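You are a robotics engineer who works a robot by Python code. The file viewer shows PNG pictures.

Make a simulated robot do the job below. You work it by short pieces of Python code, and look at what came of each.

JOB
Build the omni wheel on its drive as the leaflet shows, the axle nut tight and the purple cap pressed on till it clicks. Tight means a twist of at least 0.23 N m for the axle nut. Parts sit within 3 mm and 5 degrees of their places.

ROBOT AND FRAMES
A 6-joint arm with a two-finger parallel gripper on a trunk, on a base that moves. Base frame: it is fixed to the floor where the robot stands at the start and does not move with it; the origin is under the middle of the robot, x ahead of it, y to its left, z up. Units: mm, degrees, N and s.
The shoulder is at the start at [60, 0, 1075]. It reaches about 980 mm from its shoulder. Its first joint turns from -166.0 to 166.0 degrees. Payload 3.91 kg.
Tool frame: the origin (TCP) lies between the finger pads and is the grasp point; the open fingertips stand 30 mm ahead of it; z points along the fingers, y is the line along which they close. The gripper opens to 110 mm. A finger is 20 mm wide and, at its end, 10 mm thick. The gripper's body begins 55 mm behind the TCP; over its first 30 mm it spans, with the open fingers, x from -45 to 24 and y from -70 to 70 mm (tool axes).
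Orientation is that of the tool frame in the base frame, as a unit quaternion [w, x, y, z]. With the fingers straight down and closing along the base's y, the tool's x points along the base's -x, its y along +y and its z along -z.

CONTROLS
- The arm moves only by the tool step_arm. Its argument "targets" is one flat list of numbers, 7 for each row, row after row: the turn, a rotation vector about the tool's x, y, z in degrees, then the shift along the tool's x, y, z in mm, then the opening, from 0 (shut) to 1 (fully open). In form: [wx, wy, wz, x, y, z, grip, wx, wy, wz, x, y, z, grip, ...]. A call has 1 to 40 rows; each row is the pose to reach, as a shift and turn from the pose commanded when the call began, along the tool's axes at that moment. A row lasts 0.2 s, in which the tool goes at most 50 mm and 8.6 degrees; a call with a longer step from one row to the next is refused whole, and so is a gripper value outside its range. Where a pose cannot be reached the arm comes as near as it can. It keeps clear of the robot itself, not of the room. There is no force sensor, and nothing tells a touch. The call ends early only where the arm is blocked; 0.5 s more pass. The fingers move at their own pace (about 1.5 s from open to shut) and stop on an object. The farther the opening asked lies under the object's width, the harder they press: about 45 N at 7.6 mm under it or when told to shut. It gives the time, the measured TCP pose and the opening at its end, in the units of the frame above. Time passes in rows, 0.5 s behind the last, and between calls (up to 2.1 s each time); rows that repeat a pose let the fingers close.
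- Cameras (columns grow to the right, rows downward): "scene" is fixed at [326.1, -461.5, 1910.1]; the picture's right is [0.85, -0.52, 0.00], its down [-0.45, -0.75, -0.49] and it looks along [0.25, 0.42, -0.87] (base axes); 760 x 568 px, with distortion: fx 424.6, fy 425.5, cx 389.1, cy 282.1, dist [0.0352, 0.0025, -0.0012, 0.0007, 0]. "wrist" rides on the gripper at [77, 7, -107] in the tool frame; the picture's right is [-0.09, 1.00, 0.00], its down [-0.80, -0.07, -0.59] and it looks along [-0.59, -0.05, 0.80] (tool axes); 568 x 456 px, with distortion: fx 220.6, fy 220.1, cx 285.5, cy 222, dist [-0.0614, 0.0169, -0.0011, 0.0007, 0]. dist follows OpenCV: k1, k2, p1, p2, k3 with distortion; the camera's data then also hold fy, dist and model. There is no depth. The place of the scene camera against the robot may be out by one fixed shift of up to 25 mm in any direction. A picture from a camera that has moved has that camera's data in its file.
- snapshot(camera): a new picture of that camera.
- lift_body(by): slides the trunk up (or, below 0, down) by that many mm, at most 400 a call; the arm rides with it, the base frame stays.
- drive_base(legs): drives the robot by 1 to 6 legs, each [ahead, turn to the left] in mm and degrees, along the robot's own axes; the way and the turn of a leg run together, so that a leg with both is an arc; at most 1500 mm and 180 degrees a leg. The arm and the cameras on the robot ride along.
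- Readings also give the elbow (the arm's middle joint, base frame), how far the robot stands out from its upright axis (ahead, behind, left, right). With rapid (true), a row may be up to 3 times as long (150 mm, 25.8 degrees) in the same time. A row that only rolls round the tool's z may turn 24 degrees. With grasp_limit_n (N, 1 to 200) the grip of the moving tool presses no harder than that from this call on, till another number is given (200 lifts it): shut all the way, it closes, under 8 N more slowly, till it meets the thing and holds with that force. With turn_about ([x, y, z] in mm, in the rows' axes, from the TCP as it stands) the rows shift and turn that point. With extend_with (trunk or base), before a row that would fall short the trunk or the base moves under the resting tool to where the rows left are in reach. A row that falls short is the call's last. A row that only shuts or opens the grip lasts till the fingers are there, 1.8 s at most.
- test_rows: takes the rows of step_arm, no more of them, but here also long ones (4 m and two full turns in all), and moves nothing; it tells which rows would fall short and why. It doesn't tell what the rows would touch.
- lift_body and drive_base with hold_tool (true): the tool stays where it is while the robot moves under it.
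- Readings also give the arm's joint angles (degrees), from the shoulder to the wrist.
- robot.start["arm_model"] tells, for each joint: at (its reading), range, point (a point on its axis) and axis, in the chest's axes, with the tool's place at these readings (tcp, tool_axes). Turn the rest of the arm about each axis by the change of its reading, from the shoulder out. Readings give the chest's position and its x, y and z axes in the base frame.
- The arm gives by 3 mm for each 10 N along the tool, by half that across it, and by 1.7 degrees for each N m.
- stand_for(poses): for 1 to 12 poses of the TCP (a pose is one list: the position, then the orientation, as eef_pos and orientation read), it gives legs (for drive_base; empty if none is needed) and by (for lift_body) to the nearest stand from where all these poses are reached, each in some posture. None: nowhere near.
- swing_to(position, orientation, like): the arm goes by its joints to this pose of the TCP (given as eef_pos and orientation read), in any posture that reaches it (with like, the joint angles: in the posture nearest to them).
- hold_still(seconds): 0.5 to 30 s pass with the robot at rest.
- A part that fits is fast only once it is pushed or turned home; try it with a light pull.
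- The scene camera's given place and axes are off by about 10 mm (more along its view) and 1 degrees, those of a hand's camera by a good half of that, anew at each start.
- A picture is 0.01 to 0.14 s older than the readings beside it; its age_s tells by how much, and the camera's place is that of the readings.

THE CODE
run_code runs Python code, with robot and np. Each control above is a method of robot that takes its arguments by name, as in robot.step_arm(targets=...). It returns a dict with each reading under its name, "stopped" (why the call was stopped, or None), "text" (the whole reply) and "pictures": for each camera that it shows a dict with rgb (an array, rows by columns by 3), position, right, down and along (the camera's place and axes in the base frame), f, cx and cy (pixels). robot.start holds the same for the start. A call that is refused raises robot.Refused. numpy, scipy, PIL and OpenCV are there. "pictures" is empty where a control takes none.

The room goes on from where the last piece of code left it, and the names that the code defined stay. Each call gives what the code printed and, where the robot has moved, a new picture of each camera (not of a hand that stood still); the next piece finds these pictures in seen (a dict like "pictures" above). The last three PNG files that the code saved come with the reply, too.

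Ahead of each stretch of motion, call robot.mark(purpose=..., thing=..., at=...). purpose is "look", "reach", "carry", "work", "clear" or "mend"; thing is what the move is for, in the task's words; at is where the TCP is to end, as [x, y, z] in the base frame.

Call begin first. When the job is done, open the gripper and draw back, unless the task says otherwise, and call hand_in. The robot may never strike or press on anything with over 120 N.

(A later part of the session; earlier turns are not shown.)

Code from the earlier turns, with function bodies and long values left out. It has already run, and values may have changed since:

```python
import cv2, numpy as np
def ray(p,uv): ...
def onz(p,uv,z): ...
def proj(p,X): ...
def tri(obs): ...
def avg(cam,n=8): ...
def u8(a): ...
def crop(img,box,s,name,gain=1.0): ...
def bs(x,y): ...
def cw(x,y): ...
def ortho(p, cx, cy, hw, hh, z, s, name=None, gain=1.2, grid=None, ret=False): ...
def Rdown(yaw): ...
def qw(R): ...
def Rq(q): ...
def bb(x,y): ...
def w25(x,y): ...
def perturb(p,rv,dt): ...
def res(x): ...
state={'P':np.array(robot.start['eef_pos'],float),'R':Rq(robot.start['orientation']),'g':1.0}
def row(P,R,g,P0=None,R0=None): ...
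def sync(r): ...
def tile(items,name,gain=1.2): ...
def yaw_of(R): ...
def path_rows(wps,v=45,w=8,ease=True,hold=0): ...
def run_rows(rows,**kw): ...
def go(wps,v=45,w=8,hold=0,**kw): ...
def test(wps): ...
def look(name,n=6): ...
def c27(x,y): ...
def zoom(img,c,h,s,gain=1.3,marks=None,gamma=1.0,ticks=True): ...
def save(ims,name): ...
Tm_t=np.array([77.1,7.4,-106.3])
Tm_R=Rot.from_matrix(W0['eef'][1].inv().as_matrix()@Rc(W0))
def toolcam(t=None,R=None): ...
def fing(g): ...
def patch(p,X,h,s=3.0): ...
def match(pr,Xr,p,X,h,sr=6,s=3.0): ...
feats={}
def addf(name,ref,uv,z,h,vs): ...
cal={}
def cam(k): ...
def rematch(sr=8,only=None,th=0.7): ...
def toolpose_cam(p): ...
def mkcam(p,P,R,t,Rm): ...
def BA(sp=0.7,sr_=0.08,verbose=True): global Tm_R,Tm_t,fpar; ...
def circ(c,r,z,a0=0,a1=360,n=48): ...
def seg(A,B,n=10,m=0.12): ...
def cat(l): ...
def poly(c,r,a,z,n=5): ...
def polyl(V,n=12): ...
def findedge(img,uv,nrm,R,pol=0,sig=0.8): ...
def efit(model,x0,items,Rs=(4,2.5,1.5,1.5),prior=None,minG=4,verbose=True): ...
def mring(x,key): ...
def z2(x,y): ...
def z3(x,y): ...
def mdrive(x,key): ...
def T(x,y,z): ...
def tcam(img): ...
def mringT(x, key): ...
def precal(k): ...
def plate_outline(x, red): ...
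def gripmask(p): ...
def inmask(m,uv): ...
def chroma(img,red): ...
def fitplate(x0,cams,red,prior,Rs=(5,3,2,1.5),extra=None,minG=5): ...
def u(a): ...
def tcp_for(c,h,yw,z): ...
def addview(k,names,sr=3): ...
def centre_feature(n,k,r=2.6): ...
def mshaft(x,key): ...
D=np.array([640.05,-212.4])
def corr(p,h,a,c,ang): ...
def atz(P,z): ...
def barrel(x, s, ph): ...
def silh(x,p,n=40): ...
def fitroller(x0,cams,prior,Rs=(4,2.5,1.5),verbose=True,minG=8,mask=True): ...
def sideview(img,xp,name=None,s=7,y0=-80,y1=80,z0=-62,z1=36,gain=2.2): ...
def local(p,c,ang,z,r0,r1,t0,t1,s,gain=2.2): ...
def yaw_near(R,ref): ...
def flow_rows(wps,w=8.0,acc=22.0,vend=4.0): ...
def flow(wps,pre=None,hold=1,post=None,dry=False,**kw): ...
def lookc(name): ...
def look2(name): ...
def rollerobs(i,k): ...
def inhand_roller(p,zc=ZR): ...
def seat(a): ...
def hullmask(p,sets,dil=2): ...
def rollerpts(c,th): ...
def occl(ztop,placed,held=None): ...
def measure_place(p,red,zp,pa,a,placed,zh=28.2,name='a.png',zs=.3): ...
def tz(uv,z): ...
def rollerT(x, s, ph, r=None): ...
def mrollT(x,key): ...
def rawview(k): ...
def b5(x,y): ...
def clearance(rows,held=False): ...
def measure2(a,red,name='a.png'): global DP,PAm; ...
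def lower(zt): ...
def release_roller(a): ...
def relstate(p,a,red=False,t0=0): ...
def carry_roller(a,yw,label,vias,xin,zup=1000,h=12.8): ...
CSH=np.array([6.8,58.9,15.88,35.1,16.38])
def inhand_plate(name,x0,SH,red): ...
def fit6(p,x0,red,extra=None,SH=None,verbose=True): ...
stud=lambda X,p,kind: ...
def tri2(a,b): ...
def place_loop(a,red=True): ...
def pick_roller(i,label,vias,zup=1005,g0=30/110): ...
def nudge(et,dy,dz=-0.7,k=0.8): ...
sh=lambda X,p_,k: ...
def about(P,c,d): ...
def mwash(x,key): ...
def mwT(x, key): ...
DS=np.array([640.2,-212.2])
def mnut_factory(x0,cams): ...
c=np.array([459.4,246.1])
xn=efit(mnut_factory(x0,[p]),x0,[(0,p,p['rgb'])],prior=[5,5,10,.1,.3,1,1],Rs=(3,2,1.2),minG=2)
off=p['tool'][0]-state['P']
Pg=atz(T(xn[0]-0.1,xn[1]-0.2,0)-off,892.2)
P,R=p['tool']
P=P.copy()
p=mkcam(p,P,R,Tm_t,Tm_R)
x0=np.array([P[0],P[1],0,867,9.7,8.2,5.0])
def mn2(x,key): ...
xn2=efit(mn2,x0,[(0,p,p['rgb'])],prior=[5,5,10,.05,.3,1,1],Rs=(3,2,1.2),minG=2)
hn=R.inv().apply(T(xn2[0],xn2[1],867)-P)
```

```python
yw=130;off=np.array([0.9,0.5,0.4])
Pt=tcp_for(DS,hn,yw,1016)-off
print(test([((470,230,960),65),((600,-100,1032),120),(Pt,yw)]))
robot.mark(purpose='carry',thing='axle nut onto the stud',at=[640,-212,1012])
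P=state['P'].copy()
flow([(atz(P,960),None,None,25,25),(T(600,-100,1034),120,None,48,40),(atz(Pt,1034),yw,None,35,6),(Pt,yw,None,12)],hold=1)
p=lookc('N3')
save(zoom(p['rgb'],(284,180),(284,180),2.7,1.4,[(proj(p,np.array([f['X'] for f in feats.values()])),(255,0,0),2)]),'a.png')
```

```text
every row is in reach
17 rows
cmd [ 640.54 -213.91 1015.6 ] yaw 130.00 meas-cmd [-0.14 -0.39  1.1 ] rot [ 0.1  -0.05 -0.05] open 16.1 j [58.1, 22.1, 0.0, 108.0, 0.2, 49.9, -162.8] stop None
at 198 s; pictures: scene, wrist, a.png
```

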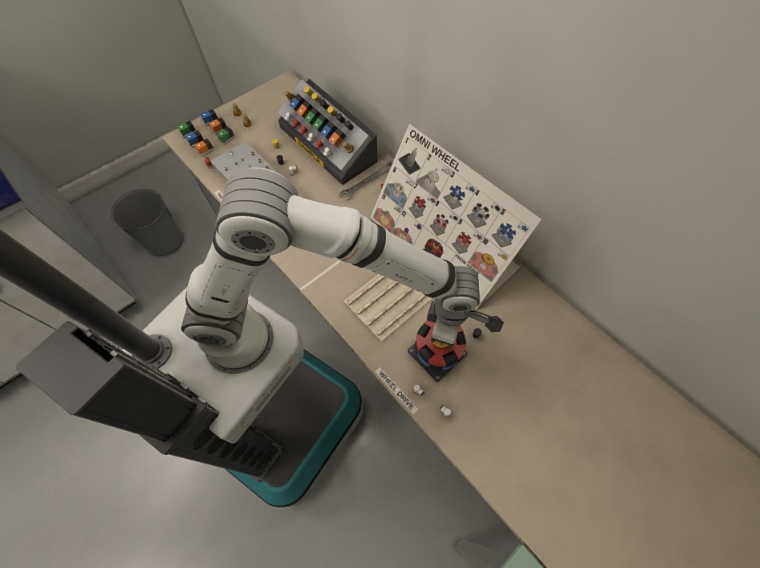

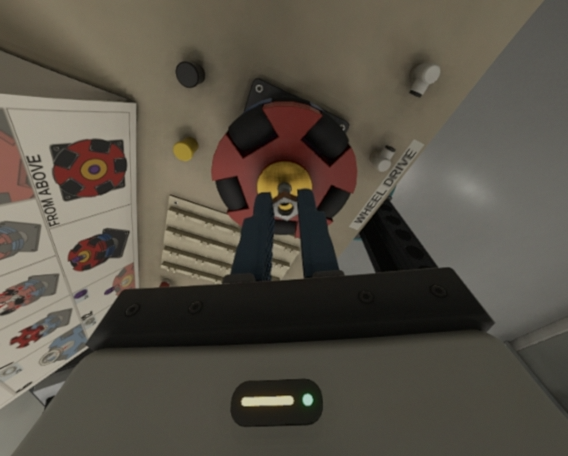

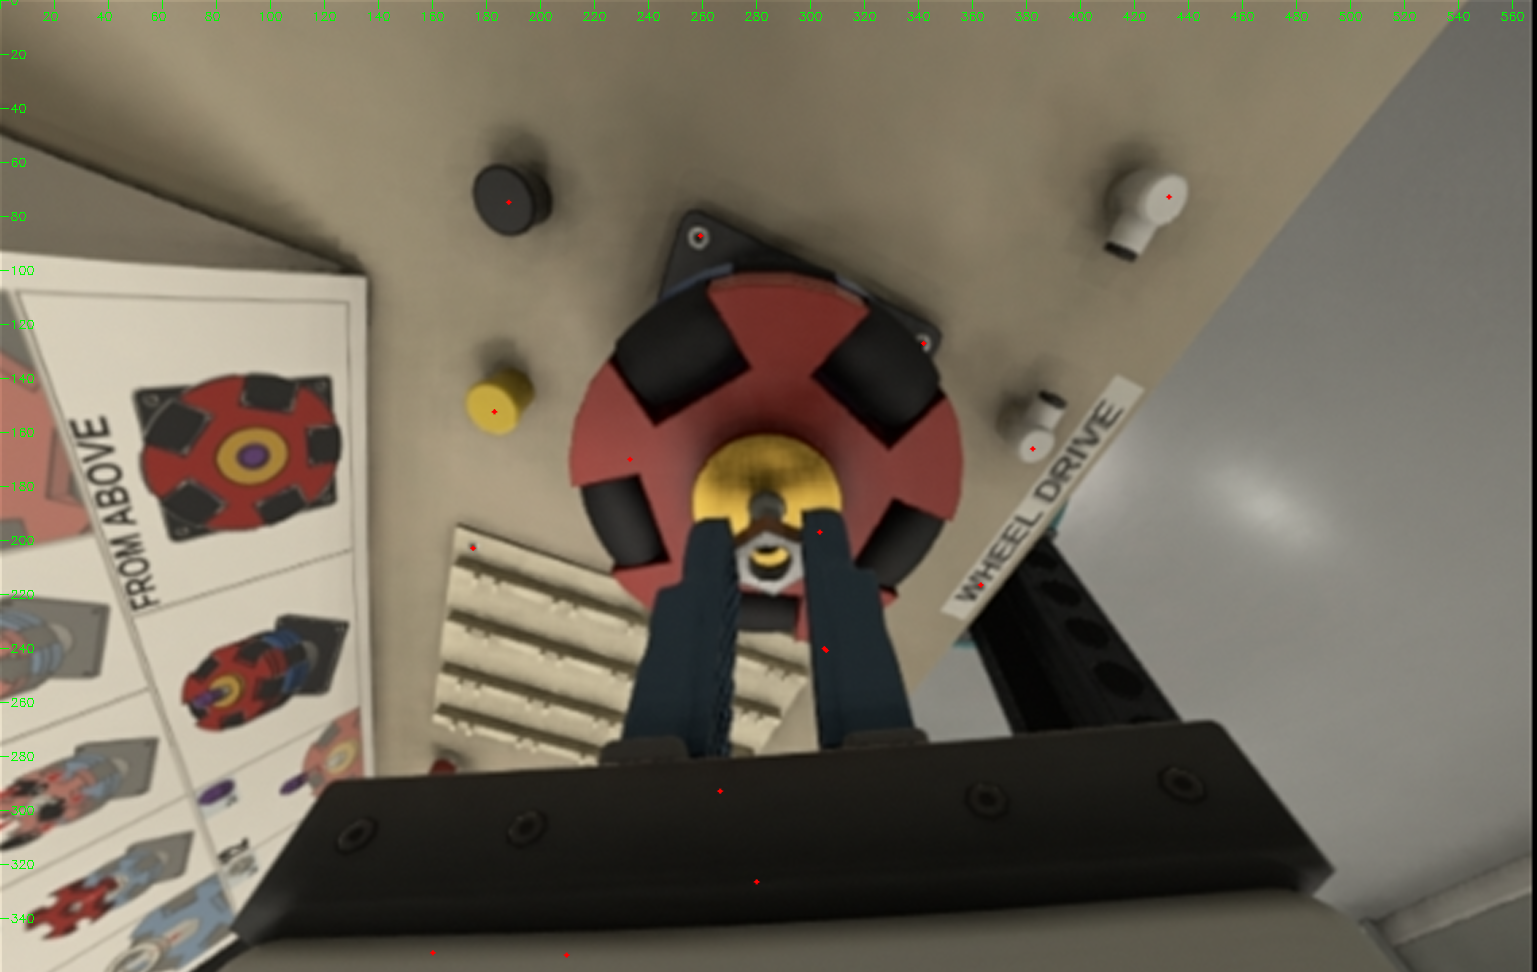

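```python
p=addview('N3',['s4','el1','el2','trs2','yel2','blk','lab3'])
print(Tm_t);tc=toolcam()
P,R=p['tool'];print('nut',P+R.apply(hn))
xcv=fit6(p,np.r_[640.1,-212.4,46.4,953.4,0,0],True,lambda X,p_,k: inmask(hullmask(p_,[circ(D,23,960)[0],circ(D,23,954)[0]]),proj(p_,X)),CSH)
def nutT(img,x0):
    def m(x,key):
        Tp=poly(x,9.75,x[2],x[3],6);B=poly(x,9.75,x[2],x[3]+8.0,6)
        return cat([seg(Tp[i],Tp[(i+1)%6],5,.2) for i in (0,5,2,3)]+[seg(B[i],B[(i+1)%6],5,.2) for i in (0,5)]+[circ(x,5.05,x[3],n=16)])
    x=efit(m,x0,[(0,tc,np.sqrt(img)*16)],prior=[3,2,5,.05],Rs=(2,1.5,1.2),minG=2)
    return x,proj(tc,m(x,0)[0])
xt,mk=nutT(p['rgb'],np.r_[hn[:2],0,hn[2]])
save(zoom(p['rgb'],(285,195),(40,35),13,1.9,[(mk,(255,0,0)),(proj(p,circ(DS,5,960,n=24)[0]),(0,255,0)),(proj(p,circ(DS,4.5,980.1,n=24)[0]),(0,255,255)),(proj(p,circ(DS,22,959.5,n=48)[0]),(0,0,255))]),'b.png')
```

```text
no match blk N3 0.58
N3 tool [ 640.9  -214.36 1016.27] yaw 130.06 off [ 0.36 -0.45  0.67] n ['s4', 'el1', 'el2', 'trs2', 'yel2', 'lab3']
[  79.25    7.52 -100.93]
nut [ 639.66 -213.08  991.47]
fit [ 640.09 -211.99   46.26  954.06   -0.37   -0.31] n [62, 11] mad [0.14, 0.05]
fit [-1.91 -0.05 -0.35 24.81] n [46] mad [0.2]
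at 198 s; pictures: b.png
```

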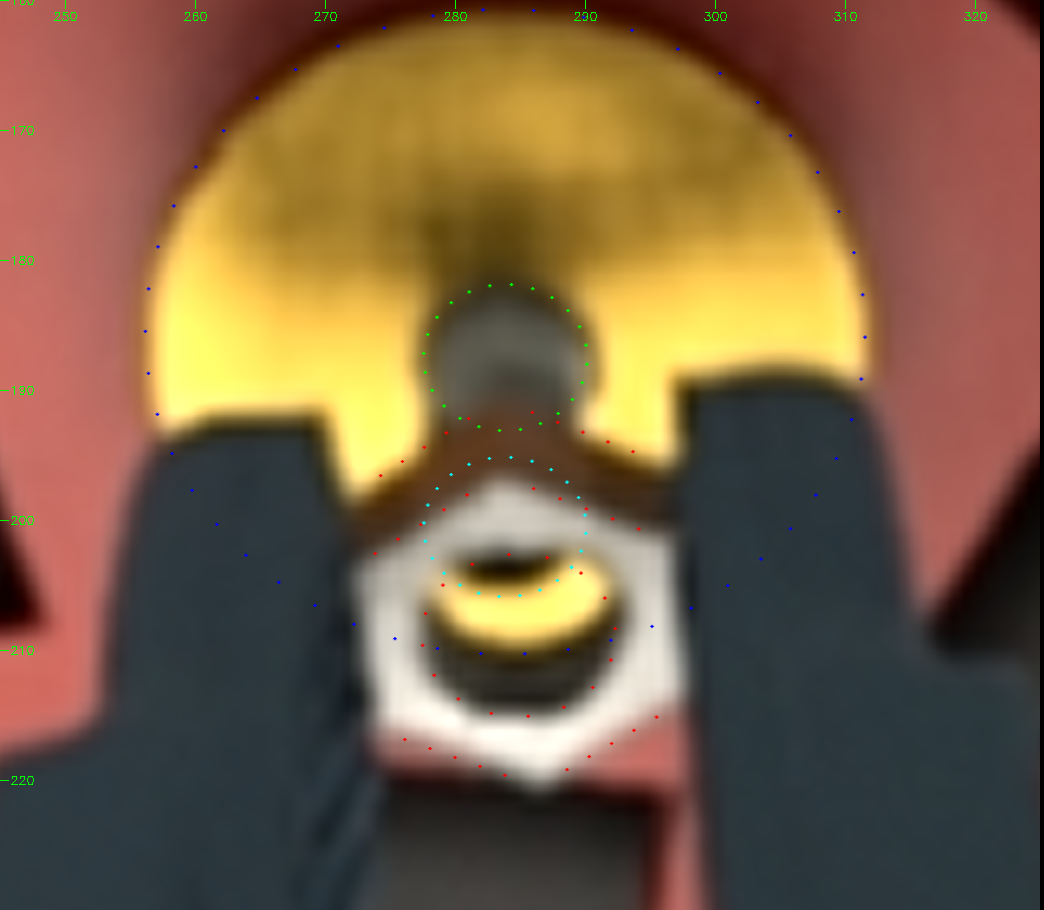

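```python
hn=np.array([xt[0],xt[1],24.8])
P=state['P'].copy()+[0.4,0.7,0]
flow([(atz(P,1014.5),None,None,1.2),(atz(P,1009.5),None,None,2)],hold=0)
def nutcheck(name,names,img='b.png'):
    p=lookc(name);p=addview(name,names);P,R=p['tool']
    xt,mk=nutT(p['rgb'],np.r_[hn[:2],0,hn[2]])
    print('nut',P+R.apply([xt[0],xt[1],xt[3]]))
    save(zoom(p['rgb'],(285,198),(35,32),12,1.9,[(mk,(255,0,0)),(proj(p,circ(DS,4.3,980.1,n=24)[0]),(0,255,255))]),img)
    return p
p=nutcheck('N4',['s4','el1','el2','trs2','yel2','lab3'])
```

```text
4 rows
cmd [ 640.94 -213.21 1009.5 ] yaw 130.00 meas-cmd [2.66 0.81 0.  ] rot [ 0.1  -0.05 -0.05] open 16.1 j [57.8, 22.7, 0.0, 108.3, 0.1, 49.1, -162.5] stop None
no match lab3 N4 0.0
N4 tool [ 642.04 -213.04 1009.57] yaw 130.04 off [1.1  0.17 0.07] n ['s4', 'el1', 'el2', 'trs2', 'yel2']
fit [-1.84 -0.01  1.5  24.81] n [46] mad [0.19]
nut [ 640.86 -211.56  984.77]
at 199 s; pictures: scene, wrist, b.png
```

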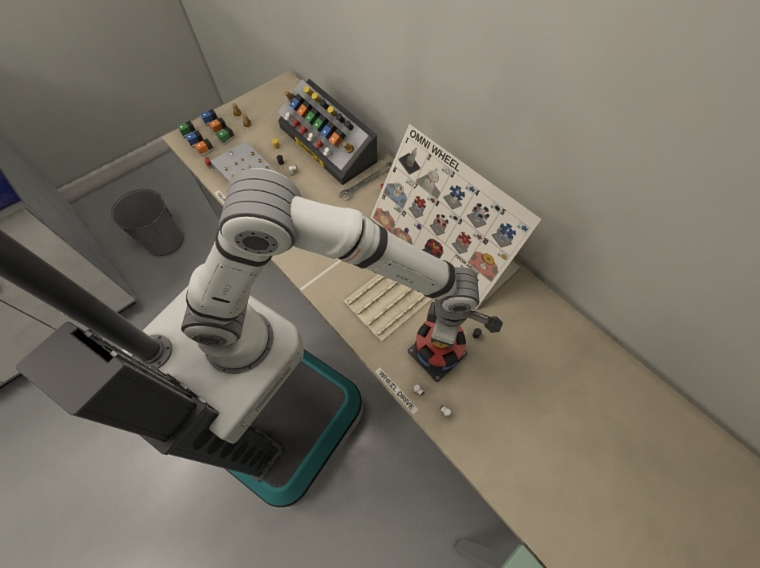

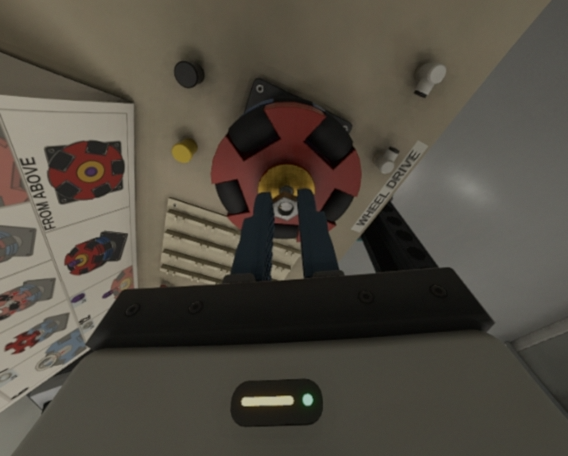

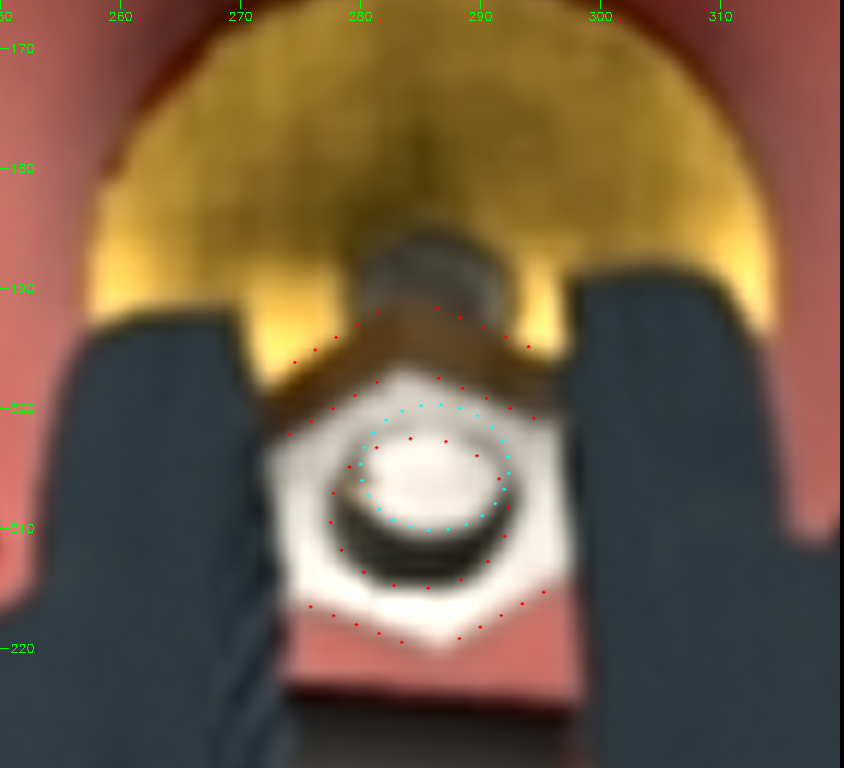

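```python
robot.mark(purpose='work',thing='screw the axle nut on',at=[640,-212,993])
P=state['P'].copy()+[-0.5,-0.45,0]
flow([(atz(P,1005),None,None,2)],hold=0)
p=nutcheck('N5',['s4','el1','el2','trs2','yel2'])
```

```text
3 rows
cmd [ 640.44 -213.66 1005.  ] yaw 130.00 meas-cmd [0.76 0.86 0.7 ] rot [ 0.15  0.06 -0.05] open 16.1 j [58.0, 23.0, 0.0, 108.6, 0.3, 48.5, -162.7] stop None
N5 tool [ 641.25 -213.5  1005.39] yaw 129.96 off [0.82 0.16 0.39] n ['s4', 'el1', 'el2', 'trs2', 'yel2']
fit [-1.9  -0.12  0.78 24.8 ] n [44] mad [0.44]
nut [ 640.17 -211.85  980.6 ]
at 200 s; pictures: scene, wrist, b.png
```

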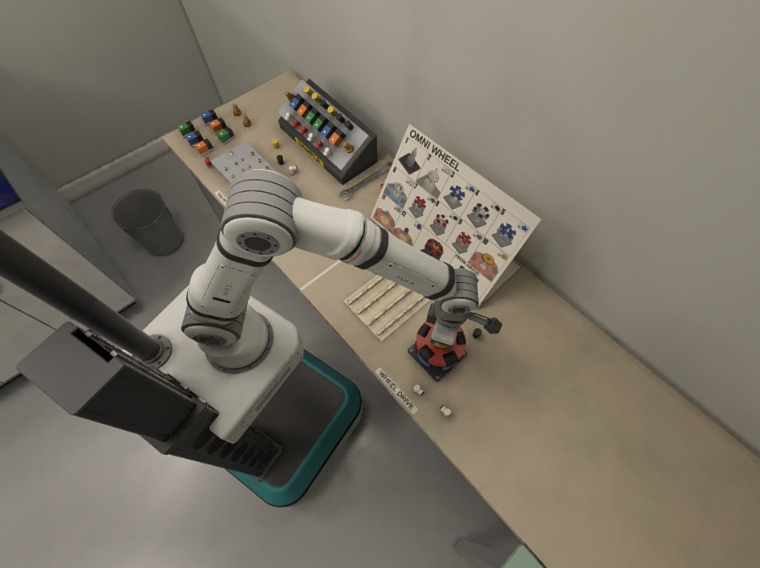

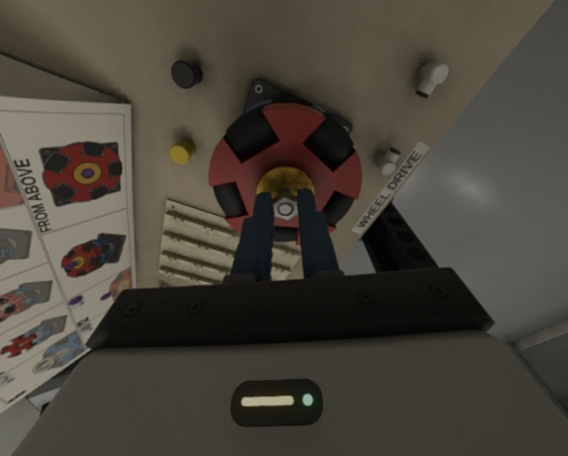

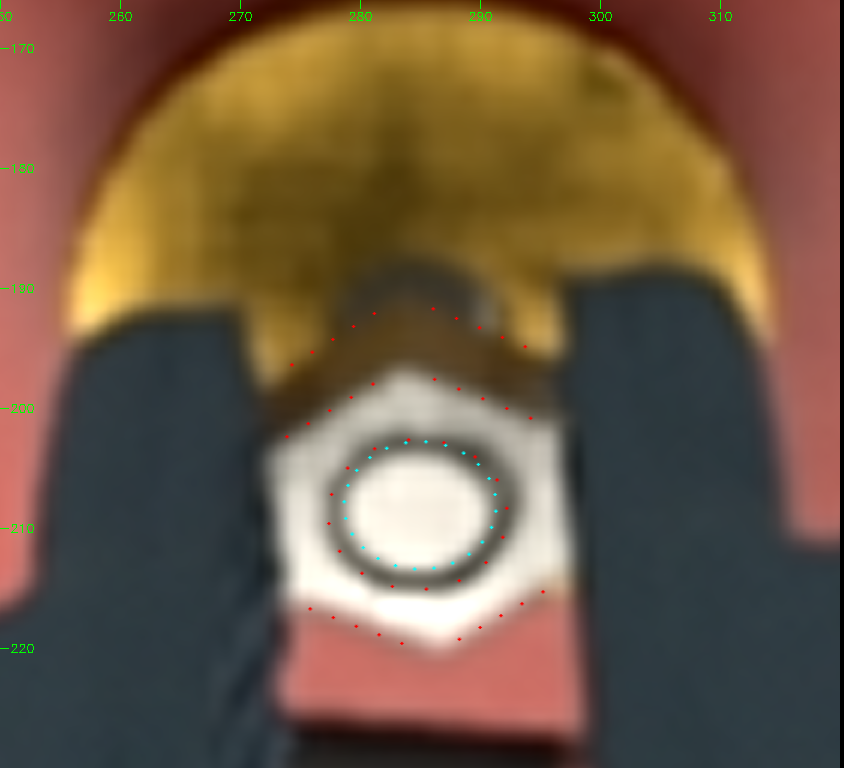

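```python
P=state['P'].copy()
flow([(atz(P,998),None,None,2.5)],hold=0)
p=nutcheck('N6',['s4','el1','el2','trs2','yel2'])
```

```text
3 rows
cmd [ 640.44 -213.66  998.  ] yaw 130.00 meas-cmd [ 0.96 -1.44  2.9 ] rot [ 0.1  -0.05 -0.05] open 16.1 j [58.0, 23.6, 0.0, 108.9, 0.2, 47.6, -162.7] stop None
N6 tool [ 641.68 -213.54  999.6 ] yaw 129.98 off [1.24 0.11 1.6 ] n ['s4', 'el1', 'el2', 'trs2', 'yel2']
fit [-1.62  0.03  0.29 24.8 ] n [44] mad [0.25]
nut [ 640.69 -212.27  974.8 ]
at 201 s; pictures: scene, wrist, b.png
```

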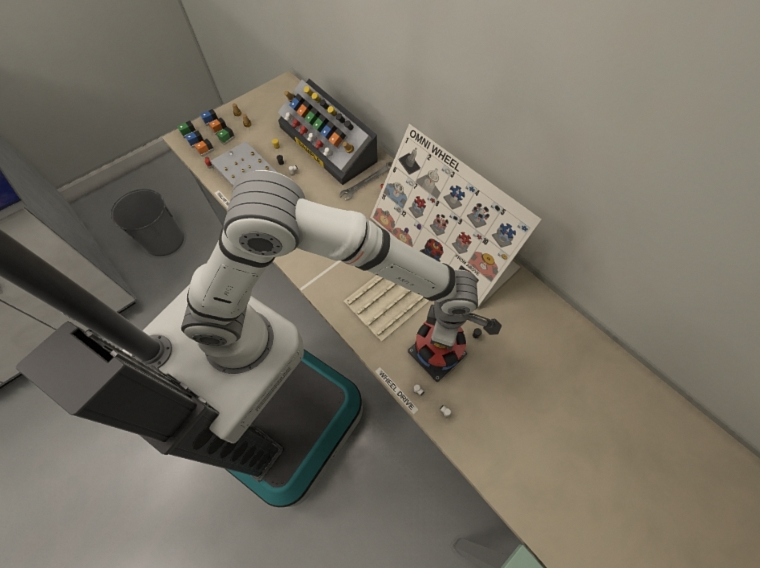

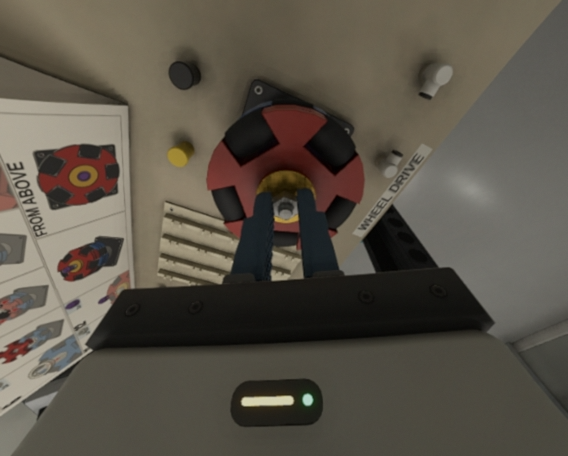

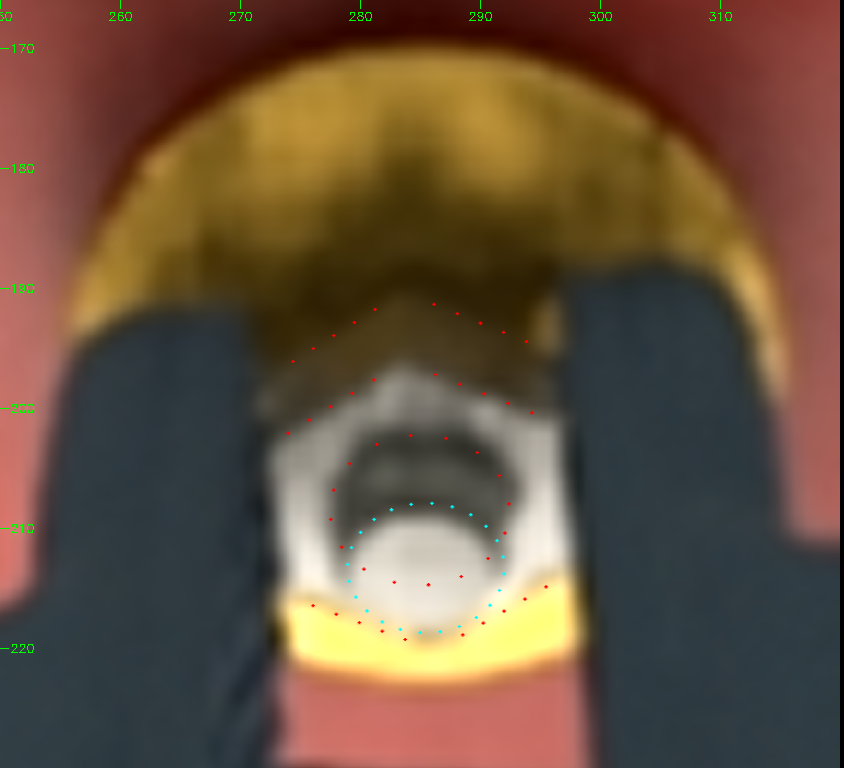

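```python
p=look2('NT0')
s=avg('scene',6)
save([u8(p['rgb']),zoom(p['rgb'],(285,205),(45,38),6,1.7)],'a.png')
save(u8(s['rgb']),'b.png')
print(list(cal.keys()))
```

```text
['W0', 'W1', 'W2', 'W3', 'W4', 'W5', 'W7', 'W8', 'W9', 'WA', 'WB', 'WC', 'WD', 'WE', 'R1a', 'R1b', 'R1c', 'R1d', 'R1e', 'R1f', 'R1g', 'g6', 'm', 'l', 's', 'g7', 'g8', 'g9', 'R5', 'C1', 'C2', 'C3', 'C4', 'C5', 'G1', 'G2', 'G3', 'G4', 'H1', 'H2', 'H3', 'H4', 'H5', 'g0', 'g1', 'g2', 'g3', 'g4', 'R10', 'K1', 'K2', 'K3', 'K4', 'K5', 'K6', 'Y1', 'Y2', 'Y3', 'Y4', 'N1', 'N2', 'N3', 'N4', 'N5', 'N6', 'NT0']
at 201 s; pictures: a.png, b.png
```

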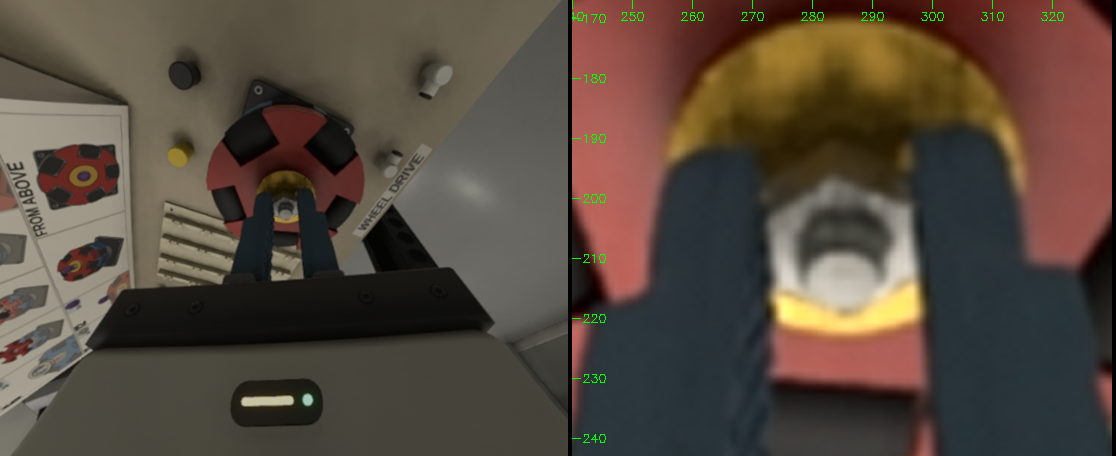

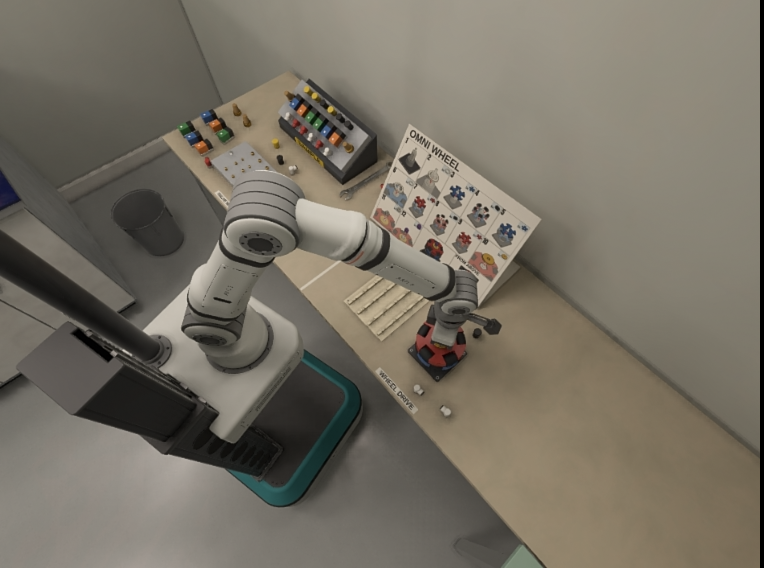

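```python
CC=(state['P']+state['R'].apply([hn[0],hn[1],0]))[:2]; print(CC)
def screw(dyaw,dz,g=None,step=8.0,hold=1,h=None,dry=False):
    h=hn if h is None else h
    g=state['g'] if g is None else g
    n=int(np.ceil(abs(dyaw)/step));y0=state['yaw'];z0=state['P'][2]
    rows=[(tcp_for(CC,[h[0],h[1],0],y0+dyaw*k/n,z0+dz*k/n),Rdown(y0+dyaw*k/n),g) for k in range(1,n+1)]
    rows+=[rows[-1]]*hold
    if dry: return rows
    state['yaw']=y0+dyaw
    return run_rows(rows)
robot.mark(purpose='work',thing='screw the axle nut on',at=[640.2,-212.2,993.0])
r=screw(-120,-1.0,hold=0)
p=look2('NT1')
print(p['tool'][0],yaw_of(p['tool'][1]))
save([u8(p['rgb']),zoom(p['rgb'],(285,205),(45,38),6,1.7)],'a.png')
save([zoom(cal['NT0']['rgb'],(285,208),(22,22),12,1.7),zoom(p['rgb'],(285,208),(22,22),12,1.7)],'b.png')
```

```text
[ 639.25 -212.16]
cmd [ 637.36 -212.44  997.  ] yaw 10.00 meas-cmd [ 1.24 -0.26  2.8 ] rot [-0.1  -0.12  0.1 ] open 16.1 j [57.9, 23.2, 0.0, 109.6, -0.1, 47.1, -42.5] stop None
[ 638.29 -212.55  998.93] 10.062536513456534
at 204 s; pictures: scene, wrist, a.png, b.png
```

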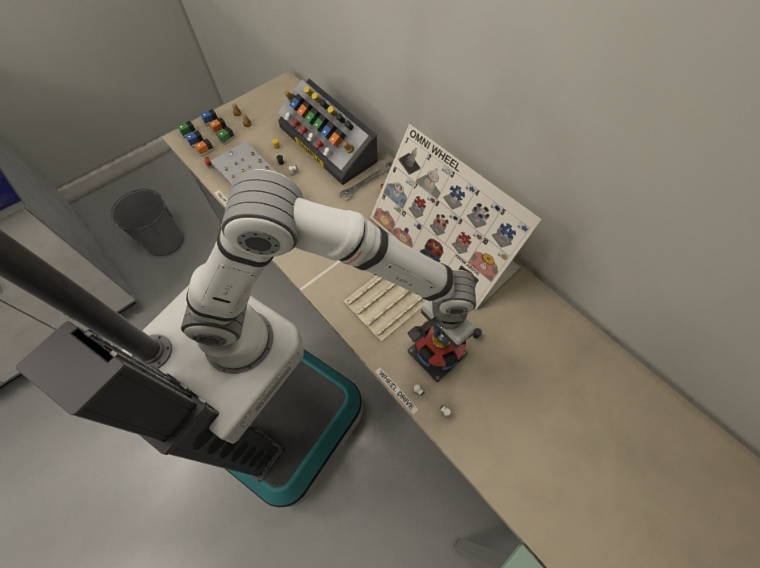

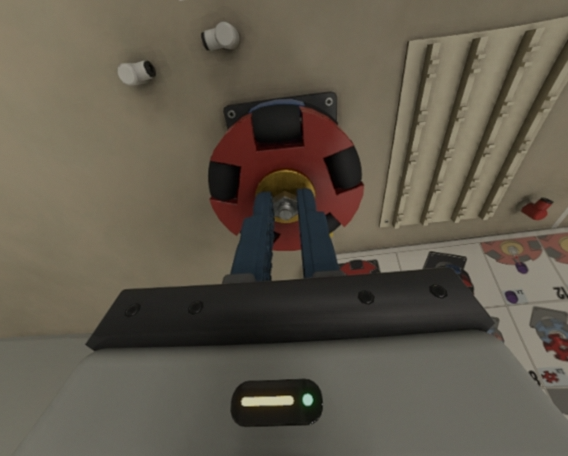

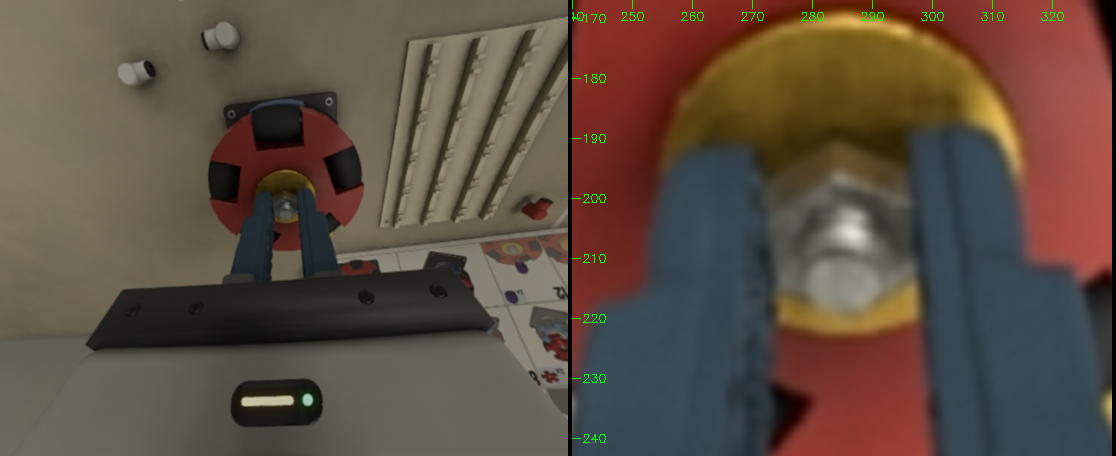

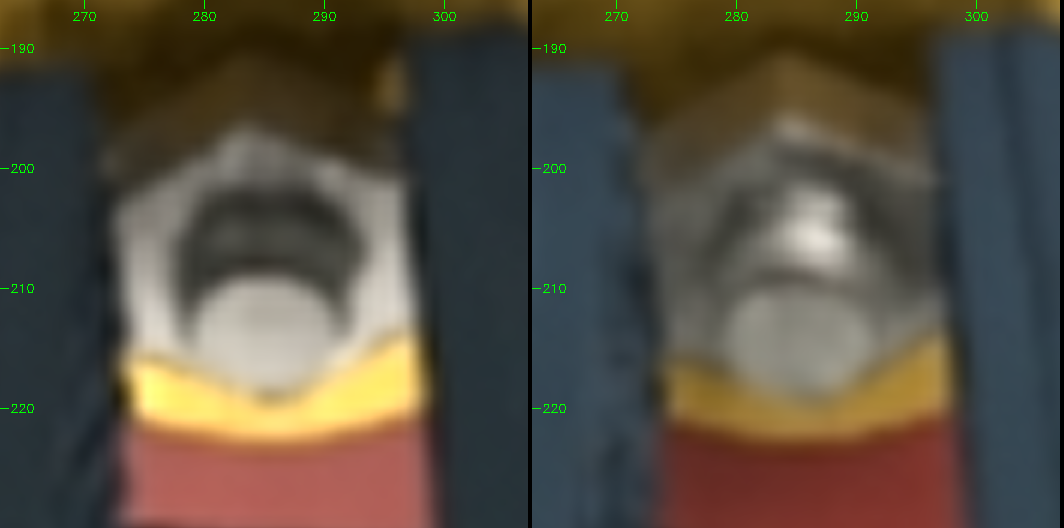

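```python
print({k:v['vs'] for k,v in feats.items()})
def loc(name,names):
    p=lookc(name);p=addview(name,names);return p
p=loc('NT1',['el1','el2','trc','trc3','trs2','s1','s2','s3','s4','lab3'])
print(cal['N6']['tool'][0],cal['NT0']['tool'][0])
def studz(p,x0=None):
    # stud top disc in the tool frame
    def m(x,key):
        return circ(x,x[3],x[2],n=24)
    x=efit(m,np.array([hn[0],hn[1],19.2,4.3]),[(0,tc,np.sqrt(p['rgb'])*16)],prior=[.3,2,5,.3],Rs=(2,1.5,1.2),minG=2)
    return x
for k in ['NT0','NT1']: studz(cal[k])
```

```text
{'s1': ['W2', 'W4', 'W5', 'W7', 'W8', 'W9', 'WC', 'WD'], 's2': ['W2', 'W7', 'W8', 'W9', 'WC', 'WD', 'R1a', 'C3', 'C4', 'C5', 'G3', 'H3', 'H5', 'K3', 'K4', 'K5', 'K6', 'Y3'], 's3': ['W2', 'W7', 'R1a', 'R1c', 'R1e', 'R5', 'C3', 'C4', 'C5', 'R10', 'K3', 'K4', 'K5', 'K6'], 's4': ['W4', 'W5', 'R5', 'R10', 'N3', 'N4', 'N5', 'N6'], 'ring1': ['W3', 'W5'], 'el1': ['W3', 'W5', 'W7', 'W8', 'W9', 'C3', 'C4', 'C5', 'G3', 'H3', 'H5', 'K3', 'K4', 'K5', 'K6', 'Y3', 'N3', 'N4', 'N5', 'N6'], 'trc': ['W3', 'W0', 'W7', 'W8', 'W9', 'WC', 'WD', 'R1c', 'R1e', 'R5', 'C3', 'C4', 'C5', 'R10', 'K3', 'K4', 'K5', 'K6'], 'trs': ['W1', 'WA', 'WB', 'R1a'], 'line': ['W0'], 'mscr': ['W0', 'W2', 'WA'], 'wash': ['W2', 'WA', 'WB'], 'lab2': ['W0'], 'el2': ['W7', 'W8', 'W9', 'G3', 'H3', 'H5', 'Y3', 'N3', 'N4', 'N5', 'N6'], 'trs2': ['W7', 'W9', 'WC', 'WD', 'G3', 'H3', 'H5', 'Y3', 'N3', 'N4', 'N5', 'N6'], 'bc2': ['W7', 'W8', 'WD'], 'yel2': ['R1e', 'W3', 'W7', 'W8', 'R5', 'C3', 'C4', 'C5', 'G3', 'H3', 'H5', 'R10', 'K3', 'K4', 'K5', 'K6', 'Y3', 'N3', 'N4', 'N5', 'N6'], 'blk': ['R1e', 'W3', 'W8', 'W9', 'WD', 'R5', 'C3', 'C4', 'C5', 'G3', 'R10', 'K3', 'K4', 'K5', 'Y3', 'N3'], 'lab3': ['R1e', 'W3', 'C3', 'C4', 'C5', 'H3', 'K3', 'K4', 'K5', 'K6', 'N3', 'N4'], 'trc3': ['R1e', 'C3', 'C4',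 'C5', 'R10', 'K3', 'K4', 'K5', 'K6']}
no match s3 NT1 0.0
no match s4 NT1 0.0
no match lab3 NT1 0.0
NT1 tool [ 638.62 -212.44  998.94] yaw 10.05 off [ 1.26 -0.    1.94] n ['s1', 's2', 'el1', 'trc', 'el2', 'trs2', 'trc3']
[ 641.66 -213.57  999.59] [ 642.05 -213.95  999.93]
fit [-1.92  0.12 18.12  4.22] n [24] mad [0.26]
fit [-1.93  0.08 18.02  3.87] n [24] mad [0.13]
at 204 s; pictures: none, as the robot has not moved
```

```python
r=screw(-206,-0.9,hold=0)
p=loc('NT2',['el1','el2','trc','trc3','trs2','s1','s2','s3','s4','lab3','yel2','blk'])
studz(p)
print(r['text'])
save([u8(p['rgb']),zoom(p['rgb'],(285,205),(45,38),6,1.7)],'a.png')
save([zoom(cal['NT0']['rgb'],(285,208),(22,22),12,1.7),zoom(p['rgb'],(285,208),(22,22),12,1.7)],'b.png')
```

```text
cmd [ 641.07 -212.74  996.1 ] yaw 164.00 meas-cmd [1.83 0.54 2.8 ] rot [0.   0.   0.02] open 16.1 j [57.7, 23.7, 0.0, 108.9, 0.0, 47.5, 163.6] stop None
no match s1 NT2 0.0
no match s2 NT2 0.47
no match s3 NT2 0.0
no match trc NT2 0.0
no match blk NT2 0.65
no match lab3 NT2 0.18
no match trc3 NT2 0.0
NT2 tool [ 642.66 -212.17  997.98] yaw 164.06 off [1.59 0.57 1.88] n ['s4', 'el1', 'el2', 'trs2', 'yel2']
fit [-1.93  0.18 17.32  3.96] n [24] mad [0.09]
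clock: 209.5
eef_pos: [642.9, -212.2, 998.9]
orientation: [0.0, 0.99, -0.139, 0.0]
opening: 16.1
joint angles: [57.7, 23.7, 0.0, 108.9, 0.0, 47.5, 163.6]
elbow: [389.4, -52.7, 1424.8]
joints allow a turn about the tool's z of: [10.0, -330.0]
trunk travel left (down, up): [-500.0, 110.0]
robot x, y, heading: [175.9, 25.6, 25.2]
stands out: [402.0, 260.0, 263.0, 499.0]
chest position: [171.9, 25.3, 1075.5]
chest axes: [[0.9031, 0.4294, 0.0001], [-0.4294, 0.9031, 0.0], [-0.0001, 0.0, 1.0]]
at 209 s; pictures: scene, wrist, a.png, b.png
```

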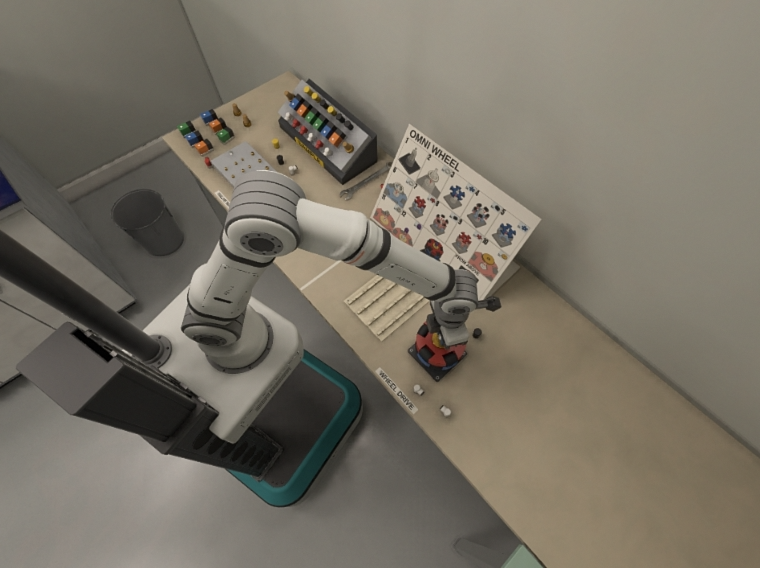

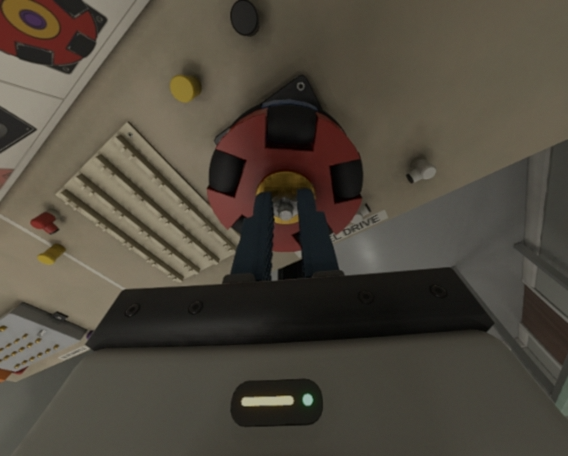

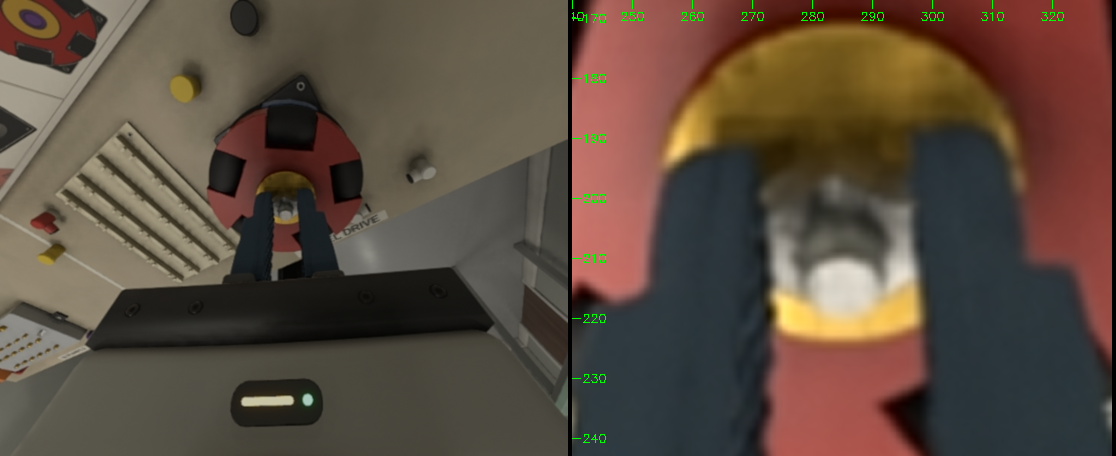

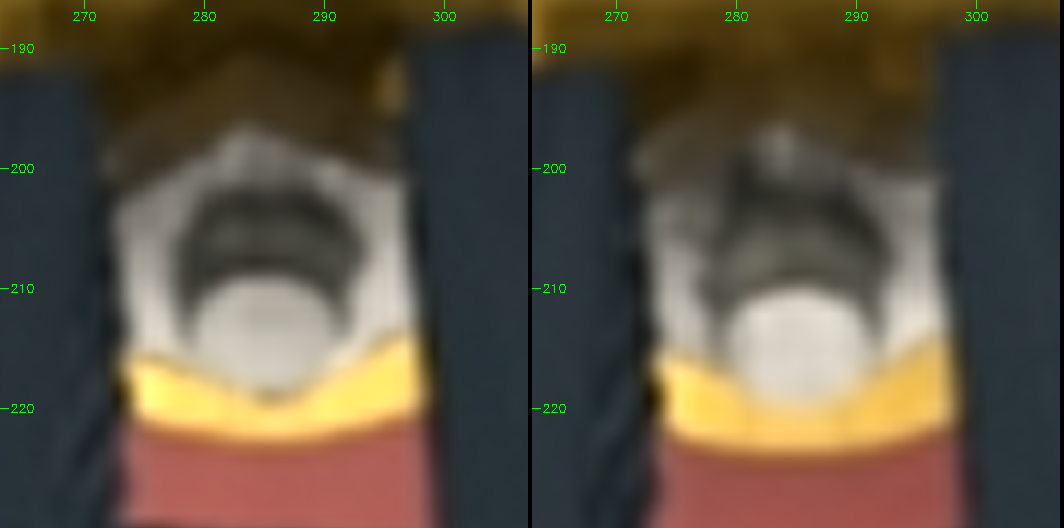

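```python
CC=np.array([639.45,-212.3])
def prof(total,vmax=23.5):
    # eased steps that sum to total
    a=abs(total)
    n=3
    while True:
        w=np.array([min(1,(k+1)/3,(n-k)/3) for k in range(n)])
        if a*w.max()/w.sum()<=vmax: break
        n+=1
    return np.sign(total)*np.cumsum(a*w/w.sum())
def back_rows(z,amount=300,gopen=0.245):
    P0,R0,y0=state['P'].copy(),state['R'],state['yaw']
    P1=T(CC[0],CC[1],z)
    rows=[(P0,R0,gopen)]
    st=prof(amount)
    assert abs(st[0])<=8.5
    rows+=[(P1,Rdown(y0+s),gopen) for s in st]
    rows+=[(P1,Rdown(y0+amount),0.0)]
    return rows,y0+amount
def turn_rows(P,y0,amount,dz=0):
    st=prof(amount)
    return [(P+np.array([0,0,dz*s/amount]),Rdown(y0+s),0.0) for s in st],y0+amount
robot.mark(purpose='work',thing='screw the axle nut on',at=[640.3,-212.1,993.0])
rb,y1=back_rows(996.6)
print(len(rb),prof(300))
r=run_rows(rb);state['yaw']=y1
p=loc('NT3',['el1','el2','trc','trc3','trs2','s1','s2','s3','s4','lab3','yel2','blk'])
xt,mk=nutT(p['rgb'],np.r_[0,0,0,23.8])
save([u8(p['rgb']),zoom(p['rgb'],(285,205),(45,38),6,1.7,[(mk,(255,0,0))])],'a.png')
```

```text
17 [  7.69  23.08  46.15  69.23  92.31 115.38 138.46 161.54 184.62 207.69 230.77 253.85 276.92 292.31 300.  ]
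cmd [ 639.45 -212.3   996.6 ] yaw 104.00 meas-cmd [1.95 0.1  0.4 ] rot [0.14 0.18 0.22] open 16.1 j [57.9, 23.6, 0.0, 109.2, 0.1, 47.3, -136.7] stop None
no match s2 NT3 0.0
no match s3 NT3 0.0
no match el1 NT3 0.0
no match blk NT3 0.0
NT3 tool [ 640.71 -212.13  996.94] yaw 104.19 off [1.26 0.17 0.34] n ['s1', 's4', 'trc', 'el2', 'trs2', 'yel2', 'lab3', 'trc3']
fit [ 0.04 -0.15 -1.05 23.79] n [36] mad [0.2]
at 214 s; pictures: scene, wrist, a.png
```

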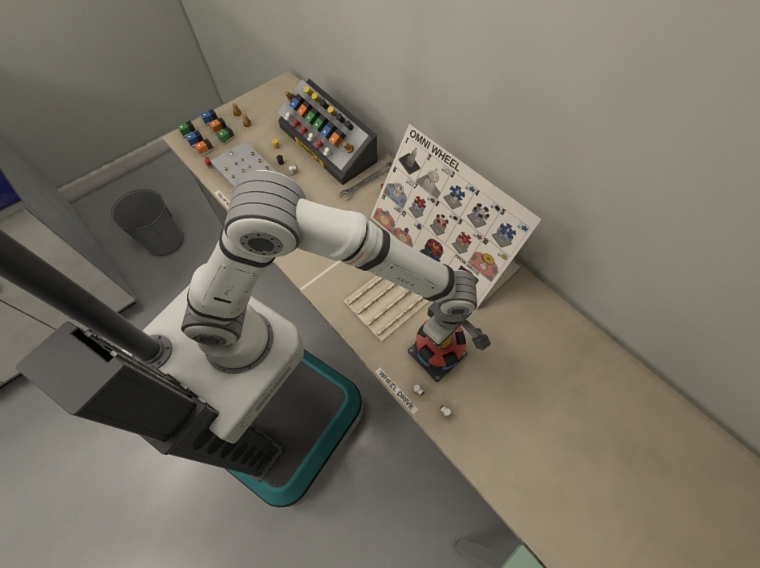

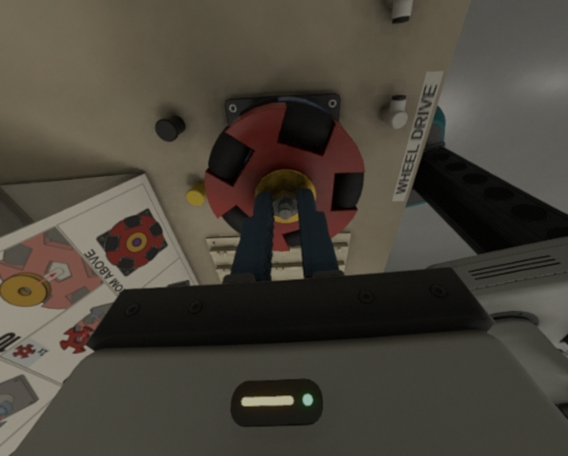

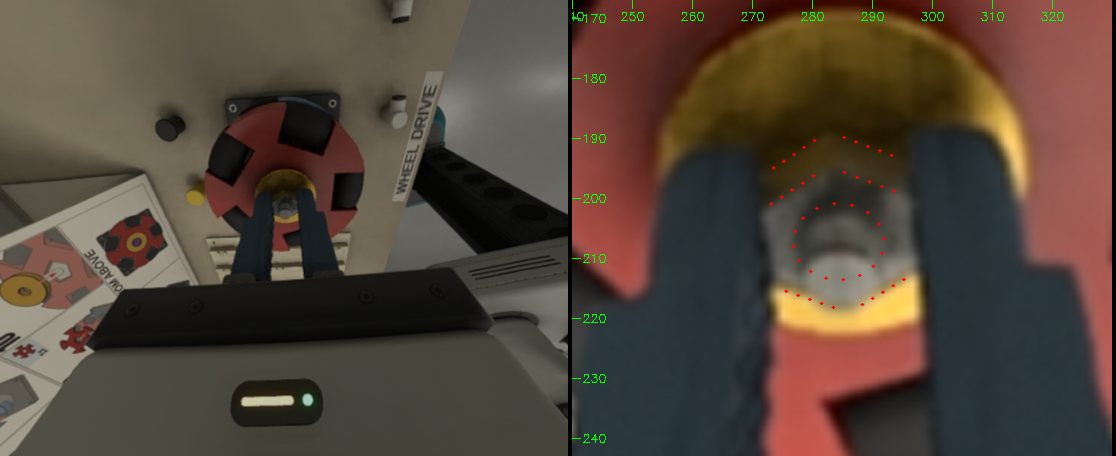

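```python
FE=['el1','el2','trc','trc3','trs2','s1','s2','s3','s4','lab3','yel2','blk']
def stroke(amount,dz):
    P0,y0=state['P'].copy(),state['yaw']
    try:
        rows,y=turn_rows(P0,y0,amount,dz); r=run_rows(rows)
    except robot.Refused as e:
        print('refused',e)
        st=prof(amount)
        rows=[(P0+np.array([0,0,dz]),Rdown(y0+s),0.0) for s in st];y=y0+amount
        r=run_rows(rows)
    state['yaw']=y
    return r
r=stroke(-300,-1.5)
p=loc('NT4',FE)
xt,mk=nutT(p['rgb'],np.r_[0,0,0,23.8])
save([u8(p['rgb']),zoom(p['rgb'],(285,205),(45,38),6,1.7,[(mk,(255,0,0))])],'a.png')
```

```text
cmd [ 639.45 -212.3   995.1 ] yaw 164.00 meas-cmd [ 1.05 -0.3   1.2 ] rot [ 0.   0.  -0.1] open 16.1 j [57.8, 23.7, 0.0, 109.4, 0.0, 46.9, 163.6] stop None
no match s1 NT4 0.0
no match s2 NT4 0.0
no match s3 NT4 0.52
no match trc NT4 0.0
no match lab3 NT4 0.0
no match trc3 NT4 0.0
NT4 tool [ 640.68 -211.77  995.18] yaw 163.88 off [1.23 0.53 0.08] n ['s4', 'el1', 'el2', 'trs2', 'yel2', 'blk']
fit [-0.19 -0.33 -0.48 23.8 ] n [36] mad [0.39]
at 217 s; pictures: scene, wrist, a.png
```

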